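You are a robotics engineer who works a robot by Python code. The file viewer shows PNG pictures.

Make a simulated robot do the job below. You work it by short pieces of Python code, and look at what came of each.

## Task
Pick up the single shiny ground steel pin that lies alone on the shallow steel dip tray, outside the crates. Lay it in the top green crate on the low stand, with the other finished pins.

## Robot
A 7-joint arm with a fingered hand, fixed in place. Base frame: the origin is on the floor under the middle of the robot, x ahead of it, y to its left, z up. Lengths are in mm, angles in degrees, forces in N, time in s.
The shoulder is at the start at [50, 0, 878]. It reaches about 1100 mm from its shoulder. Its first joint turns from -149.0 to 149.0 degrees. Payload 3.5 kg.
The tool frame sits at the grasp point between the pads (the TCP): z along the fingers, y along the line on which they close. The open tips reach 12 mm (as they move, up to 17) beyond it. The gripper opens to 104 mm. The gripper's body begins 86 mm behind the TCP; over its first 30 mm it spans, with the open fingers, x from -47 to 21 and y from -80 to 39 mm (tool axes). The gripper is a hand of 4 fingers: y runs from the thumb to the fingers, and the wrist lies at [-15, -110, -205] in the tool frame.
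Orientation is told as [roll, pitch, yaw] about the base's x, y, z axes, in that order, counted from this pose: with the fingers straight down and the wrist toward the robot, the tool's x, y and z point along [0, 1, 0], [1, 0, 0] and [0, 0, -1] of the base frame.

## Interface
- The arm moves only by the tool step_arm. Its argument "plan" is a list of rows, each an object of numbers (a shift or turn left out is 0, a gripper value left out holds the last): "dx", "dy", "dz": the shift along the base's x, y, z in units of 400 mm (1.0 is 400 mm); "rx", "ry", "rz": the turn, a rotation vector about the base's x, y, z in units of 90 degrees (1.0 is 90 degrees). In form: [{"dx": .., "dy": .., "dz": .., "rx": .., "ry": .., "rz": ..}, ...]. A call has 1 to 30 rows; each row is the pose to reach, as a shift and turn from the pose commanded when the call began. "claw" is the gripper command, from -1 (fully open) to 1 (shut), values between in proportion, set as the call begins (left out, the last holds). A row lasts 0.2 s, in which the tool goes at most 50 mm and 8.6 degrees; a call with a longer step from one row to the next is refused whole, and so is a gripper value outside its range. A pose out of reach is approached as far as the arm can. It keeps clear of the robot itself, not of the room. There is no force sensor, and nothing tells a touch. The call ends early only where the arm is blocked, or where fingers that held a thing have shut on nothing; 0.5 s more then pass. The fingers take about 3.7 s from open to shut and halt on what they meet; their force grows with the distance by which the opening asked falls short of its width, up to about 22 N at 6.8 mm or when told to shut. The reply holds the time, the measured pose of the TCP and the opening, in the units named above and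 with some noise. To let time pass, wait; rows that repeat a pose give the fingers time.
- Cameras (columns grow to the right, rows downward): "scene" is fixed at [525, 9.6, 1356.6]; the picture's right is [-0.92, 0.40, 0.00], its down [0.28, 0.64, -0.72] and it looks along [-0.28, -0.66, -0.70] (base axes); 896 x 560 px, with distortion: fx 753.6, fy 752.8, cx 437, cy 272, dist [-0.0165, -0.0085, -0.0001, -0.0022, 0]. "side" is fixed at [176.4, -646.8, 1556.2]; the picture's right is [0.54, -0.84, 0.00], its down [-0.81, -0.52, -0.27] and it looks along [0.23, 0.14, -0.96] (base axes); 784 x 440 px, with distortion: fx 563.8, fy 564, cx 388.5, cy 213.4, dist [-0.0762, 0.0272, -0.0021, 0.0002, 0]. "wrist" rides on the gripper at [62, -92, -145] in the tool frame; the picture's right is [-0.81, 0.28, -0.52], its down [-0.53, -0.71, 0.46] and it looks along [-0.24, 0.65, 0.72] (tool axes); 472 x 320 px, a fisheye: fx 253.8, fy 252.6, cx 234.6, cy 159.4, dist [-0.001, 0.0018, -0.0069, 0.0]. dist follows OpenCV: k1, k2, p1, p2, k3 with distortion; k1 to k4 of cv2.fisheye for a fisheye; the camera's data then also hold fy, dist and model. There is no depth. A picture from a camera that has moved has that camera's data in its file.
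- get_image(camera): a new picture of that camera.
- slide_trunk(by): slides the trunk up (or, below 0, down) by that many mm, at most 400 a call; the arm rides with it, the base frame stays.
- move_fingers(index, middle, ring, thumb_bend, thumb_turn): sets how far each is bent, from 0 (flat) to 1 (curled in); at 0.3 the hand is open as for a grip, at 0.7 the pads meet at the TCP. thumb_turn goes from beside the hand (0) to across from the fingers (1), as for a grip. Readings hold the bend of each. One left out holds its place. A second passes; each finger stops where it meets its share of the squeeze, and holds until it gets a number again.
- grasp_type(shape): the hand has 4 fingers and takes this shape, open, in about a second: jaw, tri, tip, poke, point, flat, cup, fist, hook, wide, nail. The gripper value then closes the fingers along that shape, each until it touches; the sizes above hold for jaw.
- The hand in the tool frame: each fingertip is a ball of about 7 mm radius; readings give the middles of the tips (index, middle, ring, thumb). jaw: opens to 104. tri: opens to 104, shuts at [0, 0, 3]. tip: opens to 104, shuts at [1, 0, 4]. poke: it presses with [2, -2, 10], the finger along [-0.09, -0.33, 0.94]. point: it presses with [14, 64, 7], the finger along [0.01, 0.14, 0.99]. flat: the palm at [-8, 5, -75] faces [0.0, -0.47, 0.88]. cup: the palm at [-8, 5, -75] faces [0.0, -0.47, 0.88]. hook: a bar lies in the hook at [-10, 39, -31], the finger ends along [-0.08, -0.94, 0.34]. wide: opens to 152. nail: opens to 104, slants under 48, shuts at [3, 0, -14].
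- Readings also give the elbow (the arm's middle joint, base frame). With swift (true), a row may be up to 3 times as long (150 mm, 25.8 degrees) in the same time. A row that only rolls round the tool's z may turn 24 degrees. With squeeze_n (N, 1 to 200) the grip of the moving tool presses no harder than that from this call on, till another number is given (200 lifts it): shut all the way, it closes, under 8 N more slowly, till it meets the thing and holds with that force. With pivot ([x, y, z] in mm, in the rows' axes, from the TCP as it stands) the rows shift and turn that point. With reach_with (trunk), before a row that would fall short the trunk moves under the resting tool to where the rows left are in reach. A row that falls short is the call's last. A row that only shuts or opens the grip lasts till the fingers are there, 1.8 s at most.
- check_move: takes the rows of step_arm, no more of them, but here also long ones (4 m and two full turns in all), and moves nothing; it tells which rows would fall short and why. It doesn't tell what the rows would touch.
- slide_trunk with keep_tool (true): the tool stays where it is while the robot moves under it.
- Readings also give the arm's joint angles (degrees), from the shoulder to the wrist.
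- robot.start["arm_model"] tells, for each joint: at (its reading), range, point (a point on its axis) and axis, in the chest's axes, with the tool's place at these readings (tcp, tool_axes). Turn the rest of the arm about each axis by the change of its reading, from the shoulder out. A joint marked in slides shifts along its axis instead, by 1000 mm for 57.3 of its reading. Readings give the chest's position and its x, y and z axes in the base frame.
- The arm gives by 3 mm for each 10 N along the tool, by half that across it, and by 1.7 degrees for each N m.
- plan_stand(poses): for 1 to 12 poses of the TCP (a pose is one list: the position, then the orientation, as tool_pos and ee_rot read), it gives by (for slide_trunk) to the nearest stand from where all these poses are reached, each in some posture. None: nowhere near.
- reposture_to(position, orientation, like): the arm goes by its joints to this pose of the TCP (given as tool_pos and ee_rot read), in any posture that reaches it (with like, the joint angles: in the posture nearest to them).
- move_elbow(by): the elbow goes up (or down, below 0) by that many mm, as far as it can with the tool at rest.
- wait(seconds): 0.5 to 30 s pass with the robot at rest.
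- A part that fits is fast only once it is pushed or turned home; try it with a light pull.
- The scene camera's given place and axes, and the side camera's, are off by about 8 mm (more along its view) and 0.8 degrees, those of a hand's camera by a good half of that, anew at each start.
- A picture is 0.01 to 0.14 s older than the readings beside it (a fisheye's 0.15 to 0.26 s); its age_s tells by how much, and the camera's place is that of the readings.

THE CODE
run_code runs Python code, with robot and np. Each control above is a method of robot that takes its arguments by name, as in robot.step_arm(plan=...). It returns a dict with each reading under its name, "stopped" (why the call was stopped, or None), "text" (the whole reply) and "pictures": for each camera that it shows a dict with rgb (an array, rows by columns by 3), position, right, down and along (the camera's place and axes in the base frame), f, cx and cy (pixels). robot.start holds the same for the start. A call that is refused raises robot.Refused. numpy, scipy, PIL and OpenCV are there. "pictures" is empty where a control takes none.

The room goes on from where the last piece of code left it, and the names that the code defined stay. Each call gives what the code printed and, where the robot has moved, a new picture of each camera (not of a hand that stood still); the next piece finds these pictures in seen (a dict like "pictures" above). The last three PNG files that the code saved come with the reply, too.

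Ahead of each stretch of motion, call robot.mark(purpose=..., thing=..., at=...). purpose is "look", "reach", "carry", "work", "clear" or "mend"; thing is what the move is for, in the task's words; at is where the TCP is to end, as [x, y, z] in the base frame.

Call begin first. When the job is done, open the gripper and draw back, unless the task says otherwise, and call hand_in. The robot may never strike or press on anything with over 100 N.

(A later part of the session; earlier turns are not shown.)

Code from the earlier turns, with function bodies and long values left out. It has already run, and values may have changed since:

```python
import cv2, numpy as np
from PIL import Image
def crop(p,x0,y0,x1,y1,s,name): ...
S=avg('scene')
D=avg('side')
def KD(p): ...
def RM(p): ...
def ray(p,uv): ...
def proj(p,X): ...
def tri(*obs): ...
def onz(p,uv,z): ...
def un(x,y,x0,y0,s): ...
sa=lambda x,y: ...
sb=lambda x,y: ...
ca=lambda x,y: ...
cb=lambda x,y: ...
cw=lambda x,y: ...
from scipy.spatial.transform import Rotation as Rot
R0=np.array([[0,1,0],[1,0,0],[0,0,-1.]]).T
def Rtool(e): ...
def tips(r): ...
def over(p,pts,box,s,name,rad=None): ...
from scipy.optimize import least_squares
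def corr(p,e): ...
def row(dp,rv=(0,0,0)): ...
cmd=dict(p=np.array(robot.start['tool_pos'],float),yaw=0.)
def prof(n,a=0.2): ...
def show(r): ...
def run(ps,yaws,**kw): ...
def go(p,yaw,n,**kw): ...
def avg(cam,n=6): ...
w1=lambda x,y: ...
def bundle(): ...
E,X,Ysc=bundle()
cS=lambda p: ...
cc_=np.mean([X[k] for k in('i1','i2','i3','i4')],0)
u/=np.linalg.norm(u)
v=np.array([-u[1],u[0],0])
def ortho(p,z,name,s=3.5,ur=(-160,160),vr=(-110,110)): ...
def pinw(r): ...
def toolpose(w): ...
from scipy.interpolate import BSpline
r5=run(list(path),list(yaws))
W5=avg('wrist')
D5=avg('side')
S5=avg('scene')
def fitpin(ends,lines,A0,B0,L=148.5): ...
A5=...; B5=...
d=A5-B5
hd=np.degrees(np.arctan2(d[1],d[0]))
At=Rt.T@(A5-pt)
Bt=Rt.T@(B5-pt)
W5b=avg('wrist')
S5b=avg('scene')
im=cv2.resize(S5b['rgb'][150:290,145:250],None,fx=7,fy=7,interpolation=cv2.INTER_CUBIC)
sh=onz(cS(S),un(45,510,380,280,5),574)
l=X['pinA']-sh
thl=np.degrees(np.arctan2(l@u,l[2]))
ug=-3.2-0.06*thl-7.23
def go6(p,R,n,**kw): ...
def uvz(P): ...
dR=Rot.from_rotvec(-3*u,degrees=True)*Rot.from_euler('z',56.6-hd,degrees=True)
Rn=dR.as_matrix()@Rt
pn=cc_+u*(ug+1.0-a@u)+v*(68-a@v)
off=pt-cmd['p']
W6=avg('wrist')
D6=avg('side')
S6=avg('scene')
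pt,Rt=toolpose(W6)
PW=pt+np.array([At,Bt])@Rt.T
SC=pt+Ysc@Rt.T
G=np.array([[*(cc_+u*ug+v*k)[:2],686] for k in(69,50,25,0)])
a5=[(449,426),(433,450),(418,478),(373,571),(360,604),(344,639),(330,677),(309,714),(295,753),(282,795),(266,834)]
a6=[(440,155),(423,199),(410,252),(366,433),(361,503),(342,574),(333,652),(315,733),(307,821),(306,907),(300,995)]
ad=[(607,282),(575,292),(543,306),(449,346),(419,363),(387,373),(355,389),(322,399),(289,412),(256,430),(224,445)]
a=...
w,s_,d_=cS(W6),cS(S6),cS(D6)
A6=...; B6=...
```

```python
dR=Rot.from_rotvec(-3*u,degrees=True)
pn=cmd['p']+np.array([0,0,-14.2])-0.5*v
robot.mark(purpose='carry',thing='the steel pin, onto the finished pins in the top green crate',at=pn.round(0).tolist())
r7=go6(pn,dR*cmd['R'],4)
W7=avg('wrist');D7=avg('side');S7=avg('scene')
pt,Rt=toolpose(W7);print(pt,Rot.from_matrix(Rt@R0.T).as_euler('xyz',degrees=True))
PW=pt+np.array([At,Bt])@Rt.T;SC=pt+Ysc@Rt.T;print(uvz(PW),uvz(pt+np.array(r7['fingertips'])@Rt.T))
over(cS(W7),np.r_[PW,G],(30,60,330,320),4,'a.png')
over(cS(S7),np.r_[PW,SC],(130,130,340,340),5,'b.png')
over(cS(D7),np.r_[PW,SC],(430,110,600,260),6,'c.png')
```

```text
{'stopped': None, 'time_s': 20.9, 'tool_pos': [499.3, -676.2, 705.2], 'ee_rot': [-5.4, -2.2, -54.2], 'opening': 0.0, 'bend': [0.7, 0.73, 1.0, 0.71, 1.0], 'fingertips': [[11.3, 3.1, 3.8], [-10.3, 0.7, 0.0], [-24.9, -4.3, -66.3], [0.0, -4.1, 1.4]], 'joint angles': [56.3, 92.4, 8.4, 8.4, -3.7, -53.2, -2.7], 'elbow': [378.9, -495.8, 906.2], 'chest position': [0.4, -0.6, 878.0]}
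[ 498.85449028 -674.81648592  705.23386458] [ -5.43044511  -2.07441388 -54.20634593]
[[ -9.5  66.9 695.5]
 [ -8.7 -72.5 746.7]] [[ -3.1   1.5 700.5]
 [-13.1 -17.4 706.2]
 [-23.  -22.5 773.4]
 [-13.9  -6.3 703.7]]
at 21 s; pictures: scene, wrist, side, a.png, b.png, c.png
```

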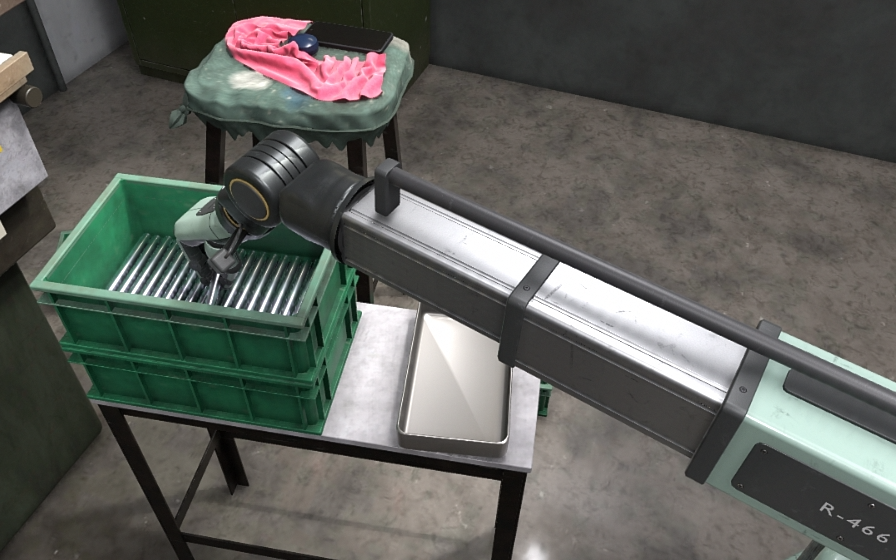

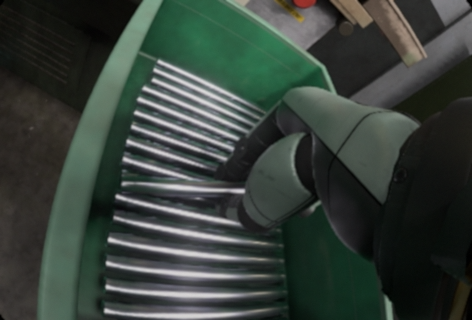

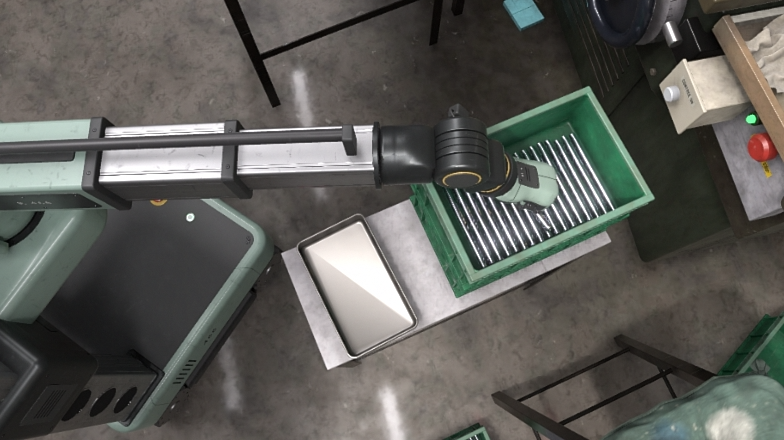

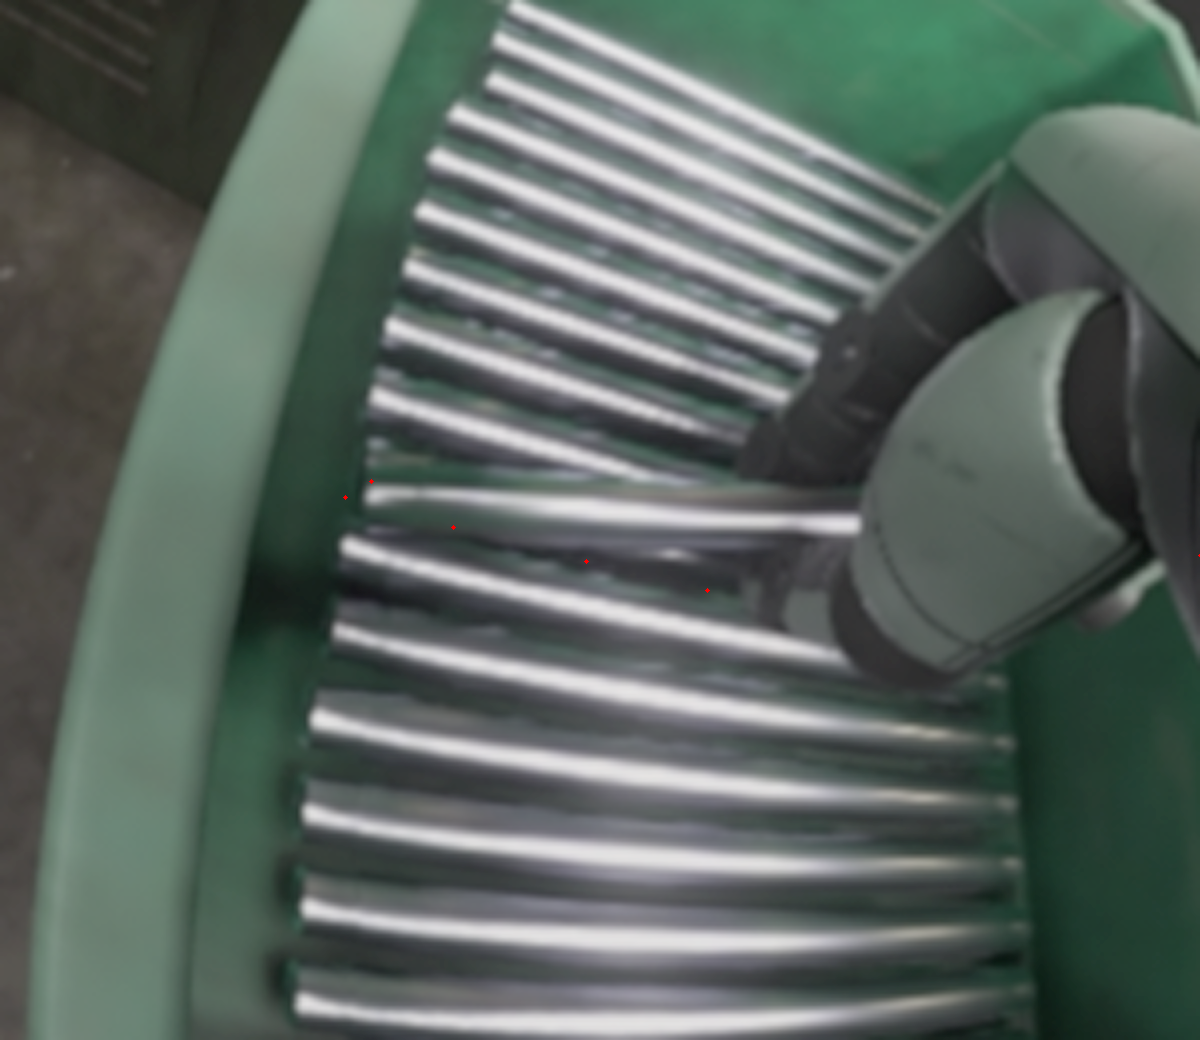

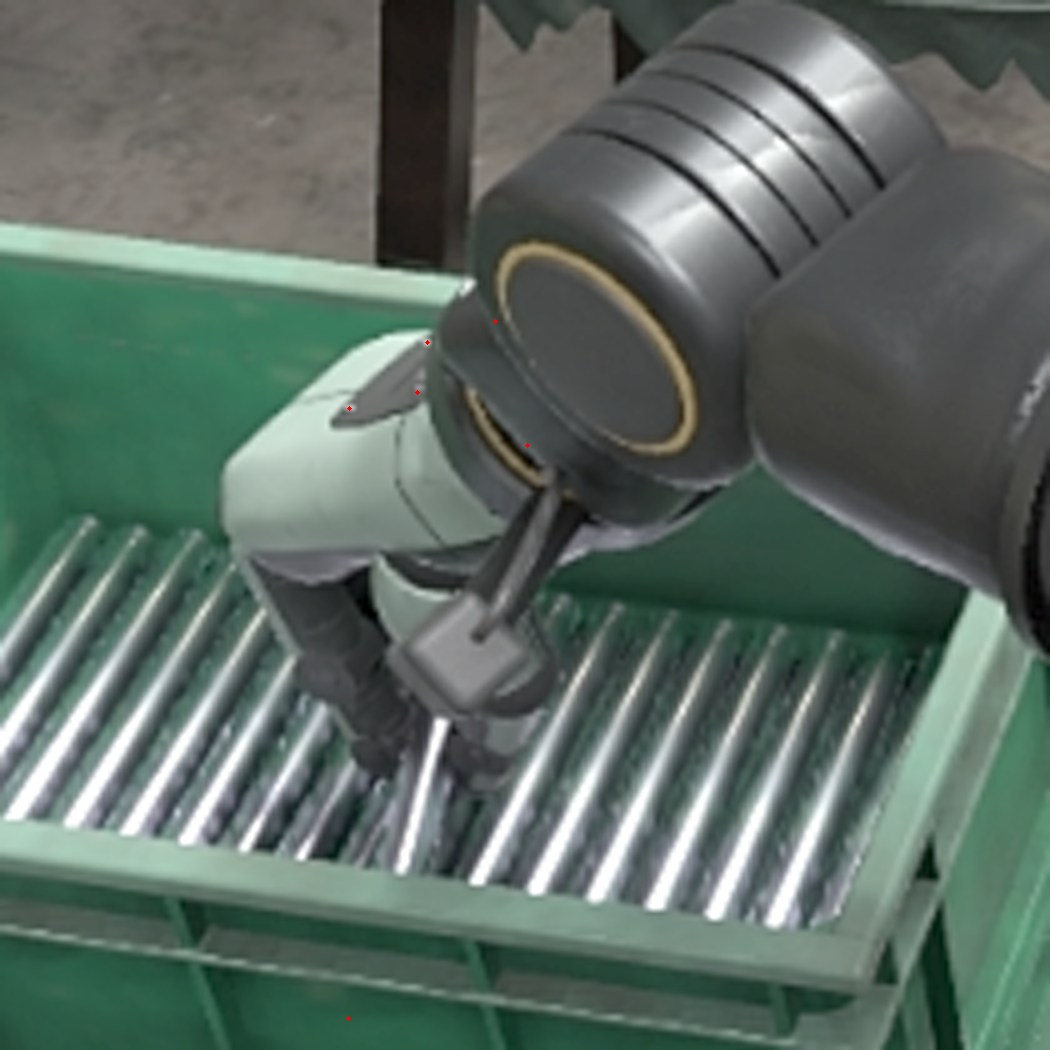

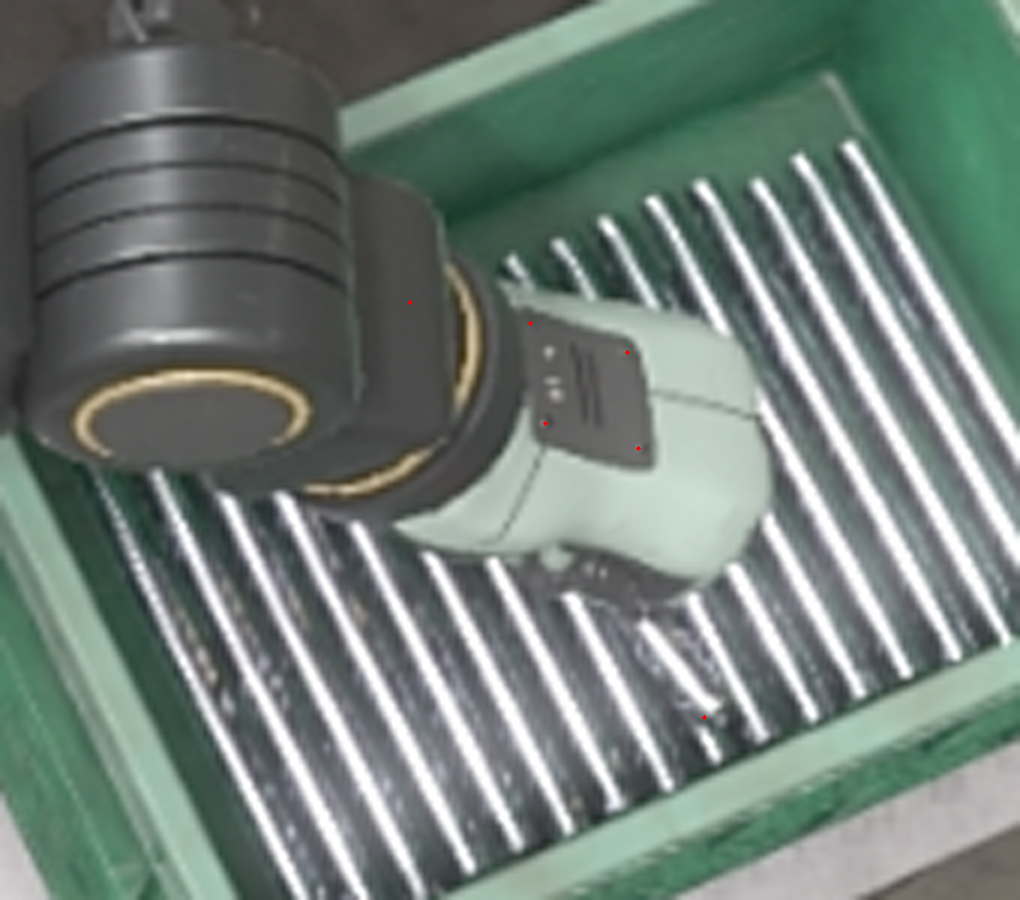

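```python
robot.mark(purpose='clear',thing='the steel pin in the top green crate',at=cmd['p'].round(0).tolist())
r8=robot.step_arm(plan=[row((0,0,0))],claw=0.42);show(r8)
W8=avg('wrist');D8=avg('side');S8=avg('scene')
pt,Rt=toolpose(W8);print(uvz(pt+np.array(r8['fingertips'])@Rt.T))
over(cS(W8),G,(30,60,330,320),4,'a.png')
over(cS(S8),G,(130,130,340,340),5,'b.png')
over(cS(D8),G,(430,110,600,260),6,'c.png')
```

```text
{'stopped': None, 'time_s': 22.5, 'tool_pos': [500.0, -676.8, 705.9], 'ee_rot': [-5.4, -2.2, -54.2], 'opening': 30.2, 'bend': [0.58, 0.58, 0.95, 0.58, 1.0], 'fingertips': [[9.0, 21.9, 3.6], [-9.2, 23.1, 4.2], [-25.8, -6.9, -56.0], [0.1, -23.7, 3.8]], 'joint angles': [56.3, 92.4, 8.4, 8.4, -3.7, -53.1, -2.6], 'elbow': [380.3, -491.5, 901.5], 'chest position': [0.4, -0.5, 878.0]}
[[ 1.330e+01 -8.100e+00  7.012e+02]
 [ 7.900e+00 -2.550e+01  7.024e+02]
 [-2.600e+01 -2.410e+01  7.628e+02]
 [-3.250e+01 -2.000e-01  7.003e+02]]
at 23 s; pictures: scene, wrist, side, a.png, b.png, c.png
```

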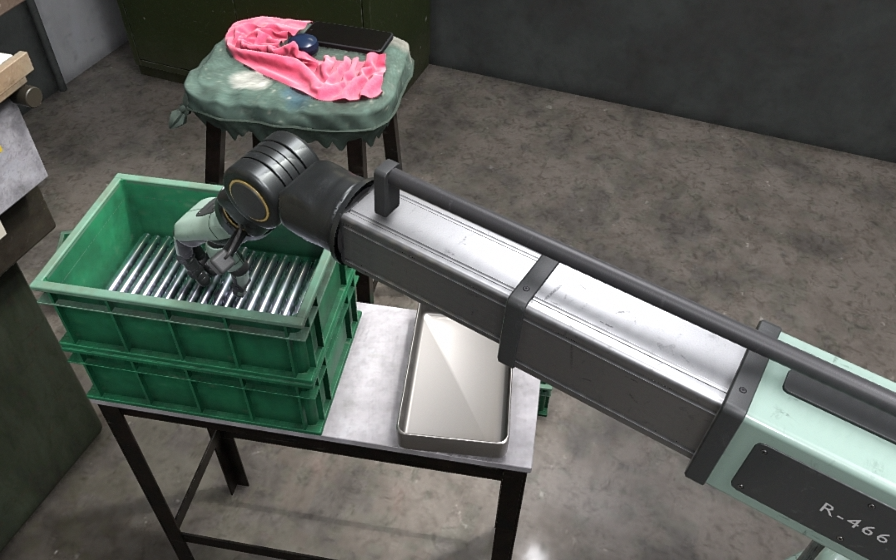

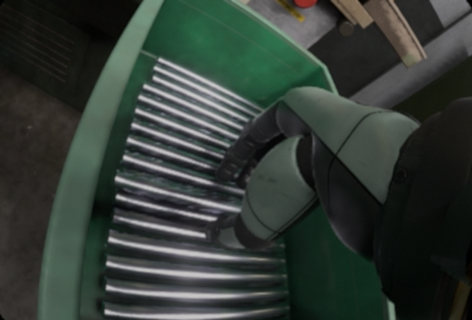

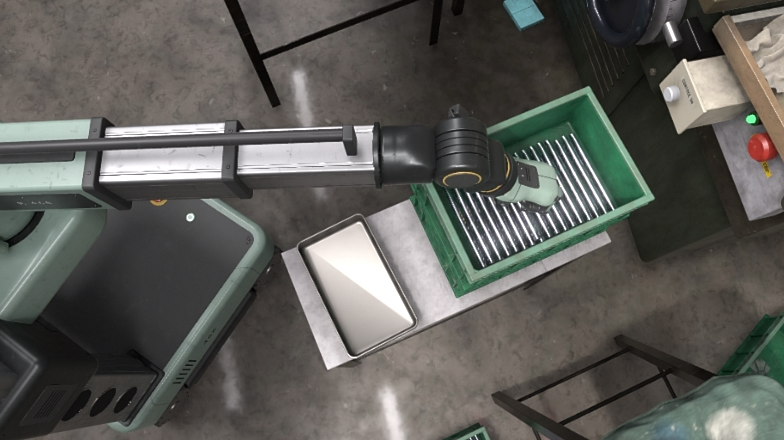

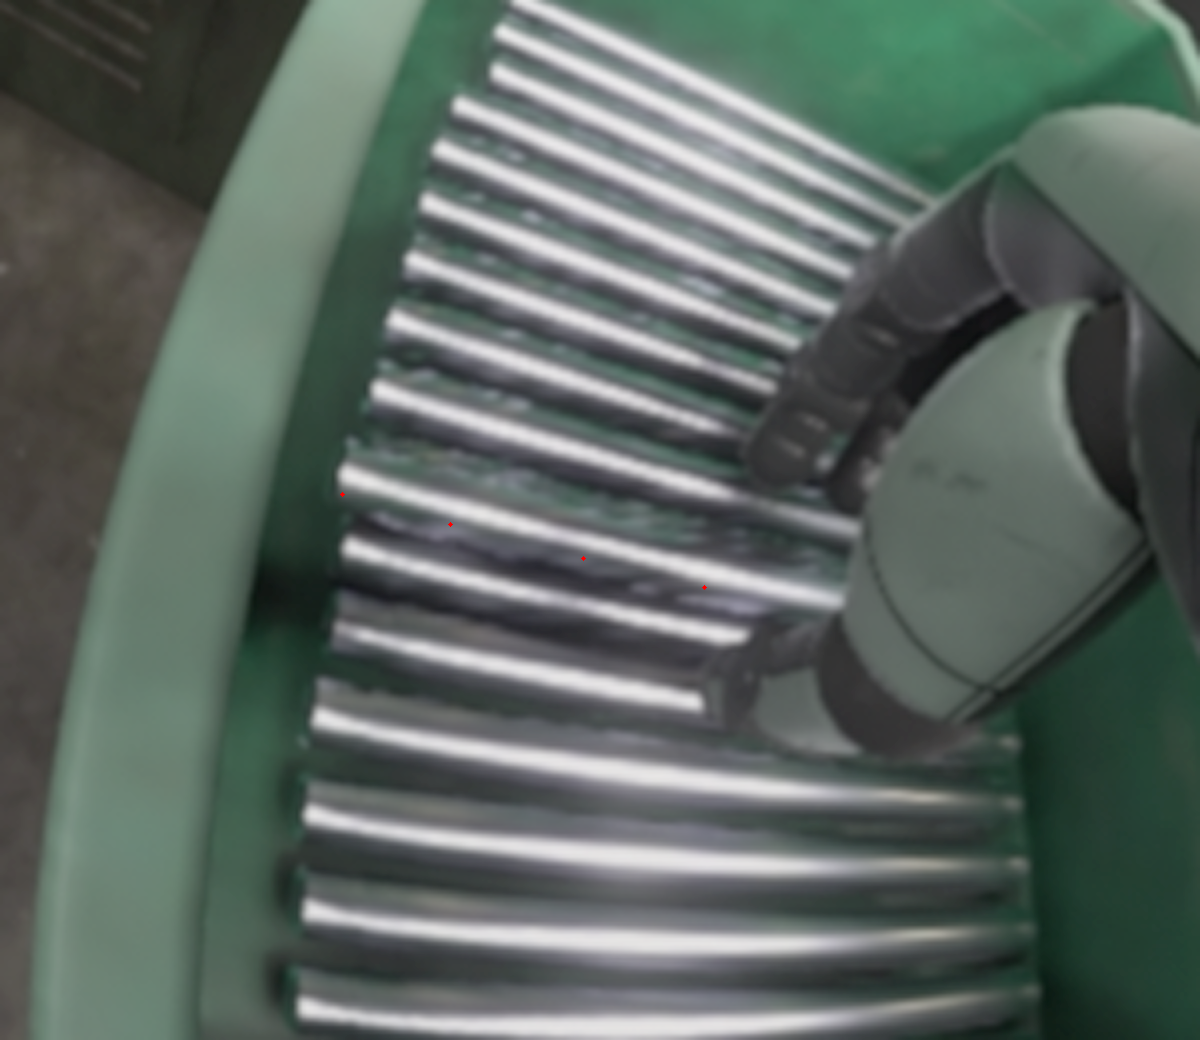

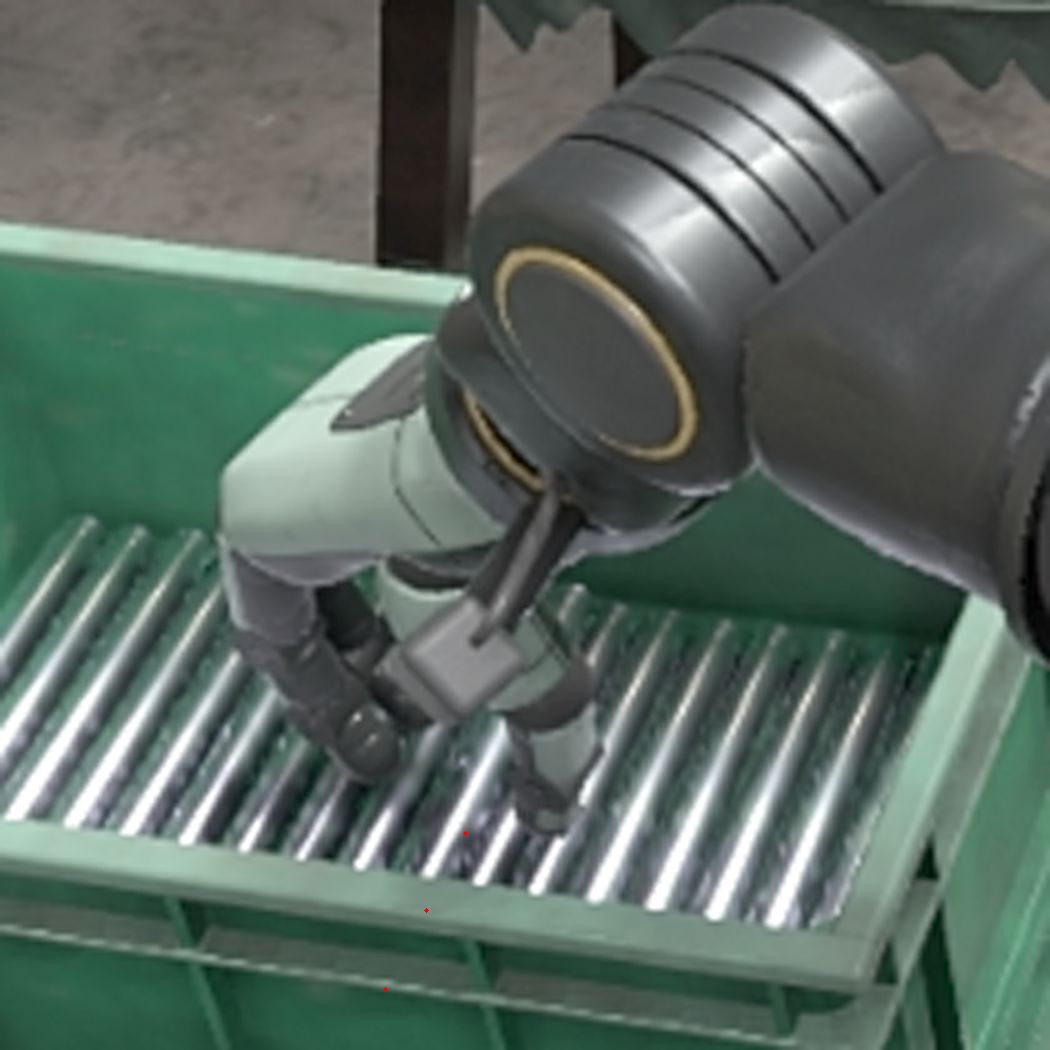

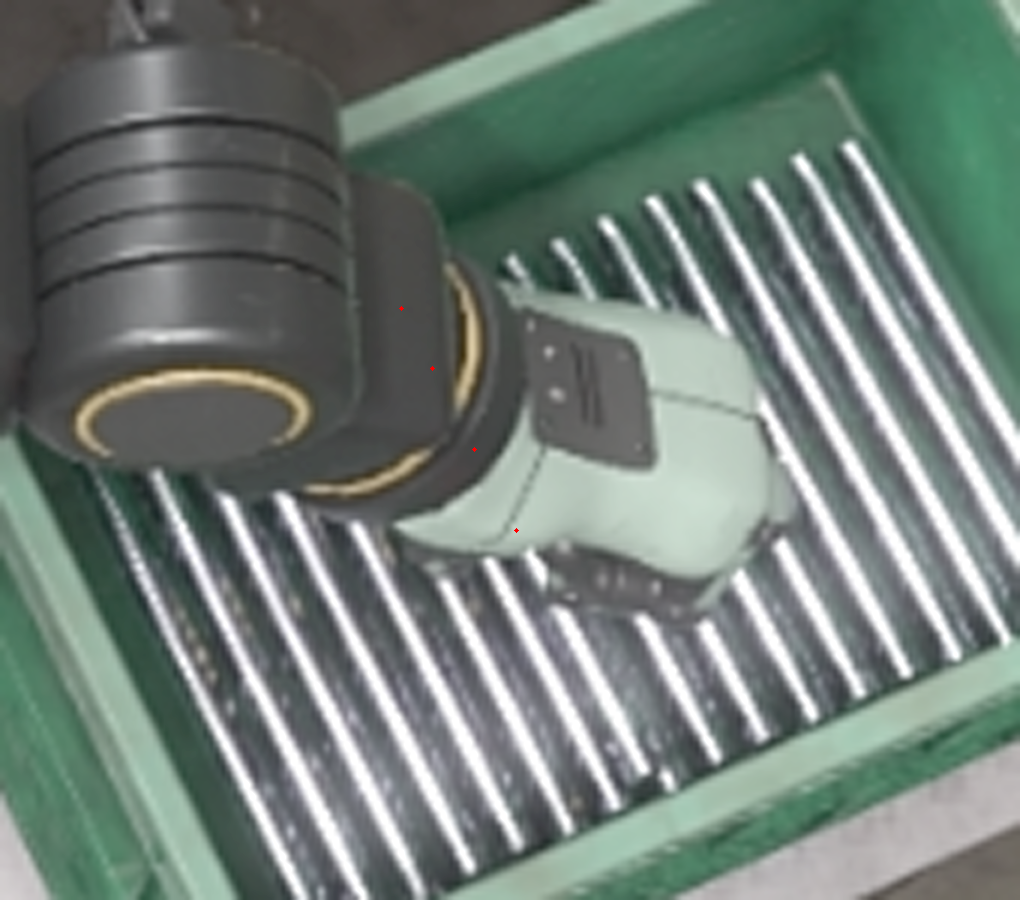

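```python
p0=cmd['p'].copy();pe=np.array([440,-570,880.])
ctrl=np.array([p0,p0+[0,0,130],p0+[0,0,170],pe])
sp=BSpline([0,0,0,0,1,1,1,1],ctrl,3)(np.linspace(0,1,300));L=np.r_[0,np.cumsum(np.linalg.norm(np.diff(sp,axis=0),axis=1))]
s=prof(12,.25);path=np.array([np.interp(s*L[-1],L,sp[:,i]) for i in range(3)]).T;print(uvz(path).tolist())
robot.mark(purpose='clear',thing='the top green crate',at=pe.tolist())
r9=robot.step_arm(plan=[row(p-p0,6*u*k) for p,k in zip(path,s)],claw=-1);show(r9)
W9=avg('wrist');D9=avg('side');S9=avg('scene')
ortho(cS(D9),694,'a.png');crop(S9,20,160,380,440,3,'b.png')
df=np.abs(S9['rgb'].astype(int)-S['rgb']).clip(0,85).astype(np.uint8)*3;Image.fromarray(df).save('c.png')
```

```text
[[-8.4, -8.0, 707.7], [-8.4, -8.0, 721.9], [-8.6, -7.9, 745.7], [-9.4, -7.4, 774.2], [-12.0, -6.1, 802.5], [-18.7, -2.7, 830.0], [-33.0, 4.6, 853.2], [-54.6, 15.7, 867.8], [-79.1, 28.2, 875.3], [-100.0, 38.9, 878.5], [-112.7, 45.3, 879.7], [-116.9, 47.5, 880.0]]
{'stopped': None, 'time_s': 25.3, 'tool_pos': [440.1, -570.4, 882.1], 'ee_rot': [0.0, -0.2, -54.4], 'opening': 101.6, 'bend': [0.31, 0.3, 0.95, 0.3, 0.97], 'fingertips': [[9.0, 57.9, 3.1], [-8.3, 58.7, 3.7], [-25.8, -6.9, -56.0], [0.5, -58.6, 1.7]], 'joint angles': [57.2, 109.9, 6.2, 6.2, 1.8, -72.9, -2.8], 'elbow': [313.1, -409.3, 1056.9], 'chest position': [0.3, -0.4, 878.0]}
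at 25 s; pictures: scene, wrist, side, a.png, b.png, c.png
```

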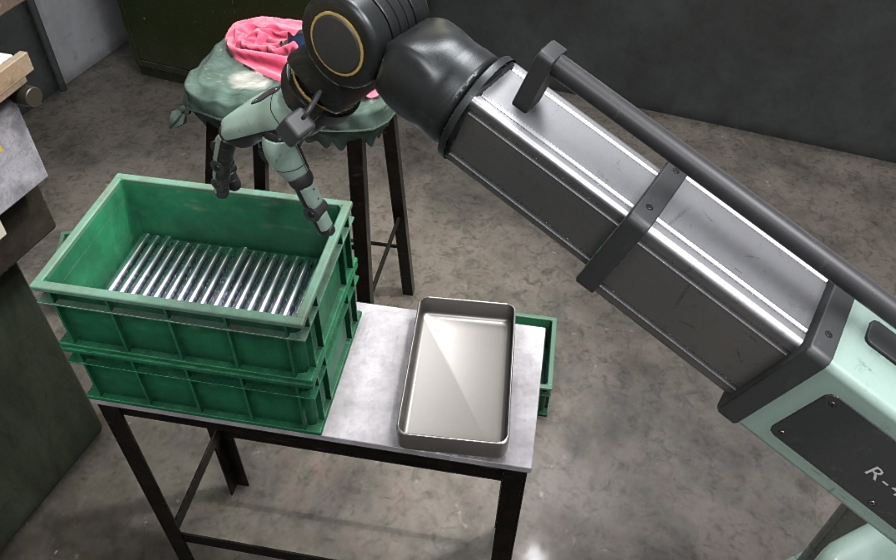

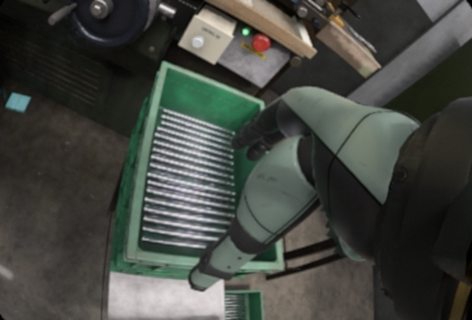

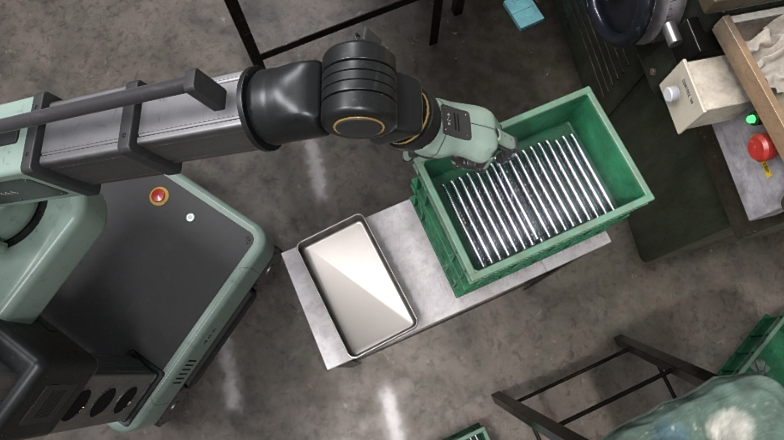

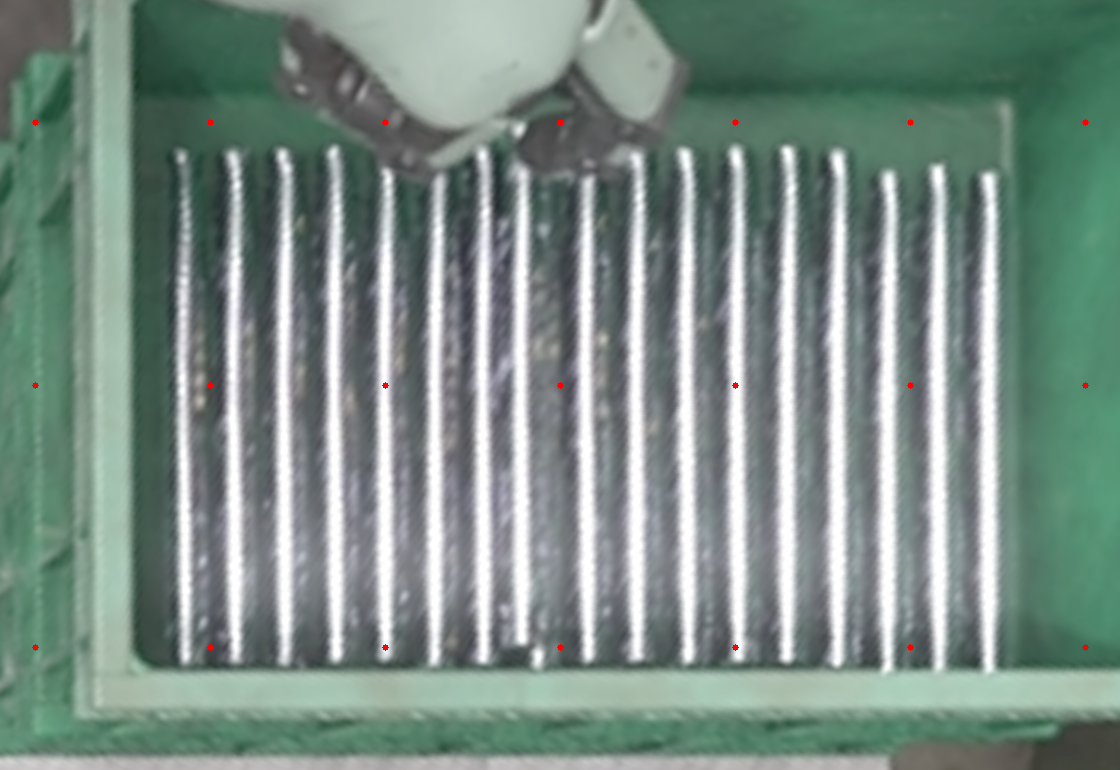

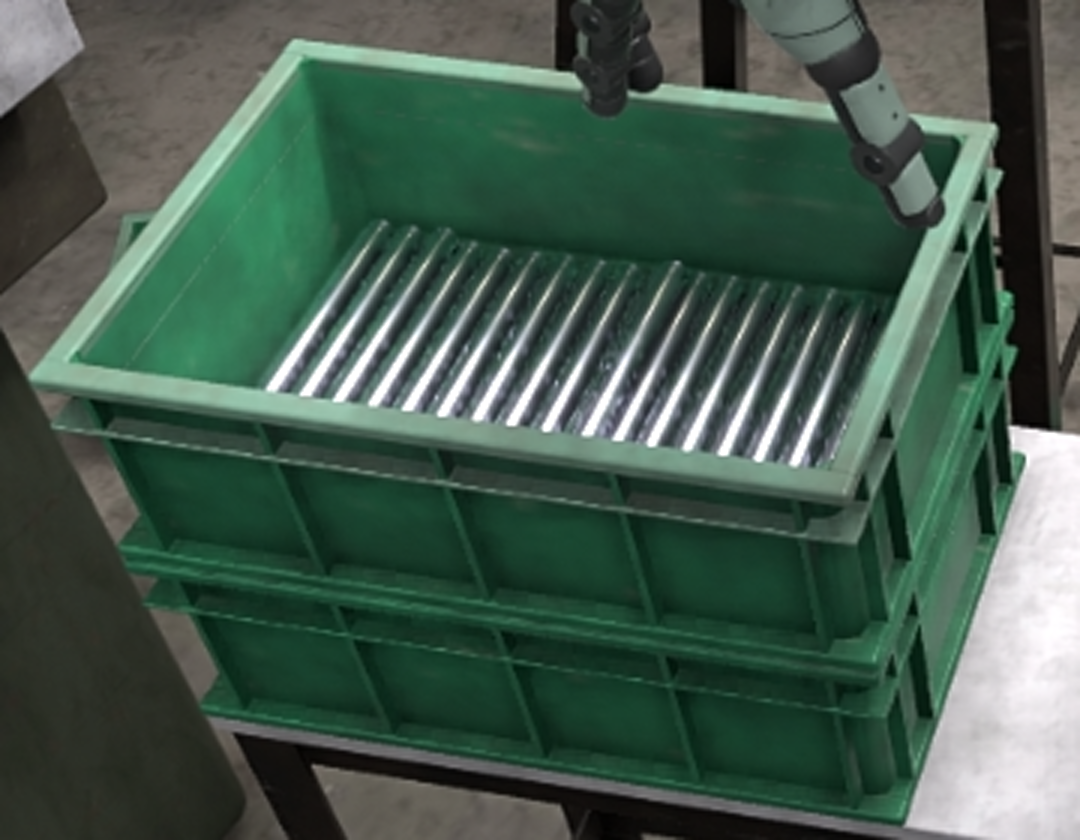

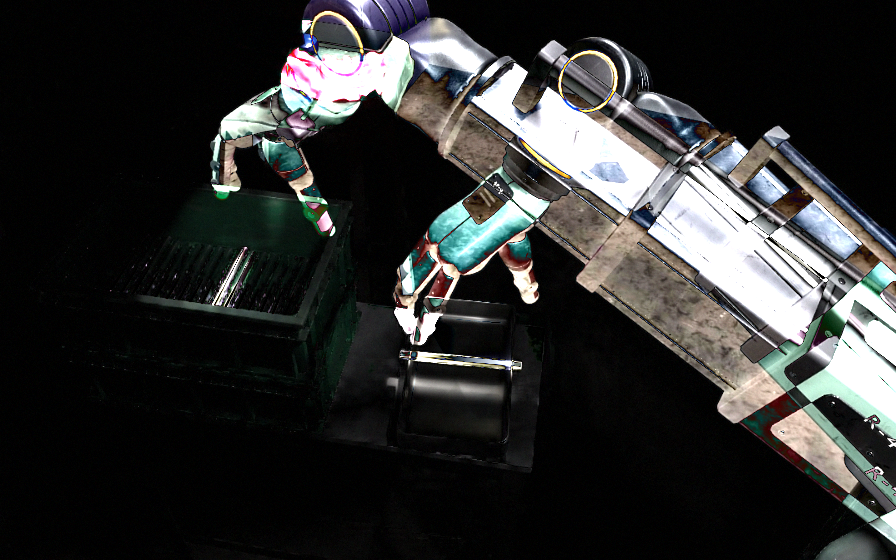

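Request:
hand_in()

```text
Handed in.
```

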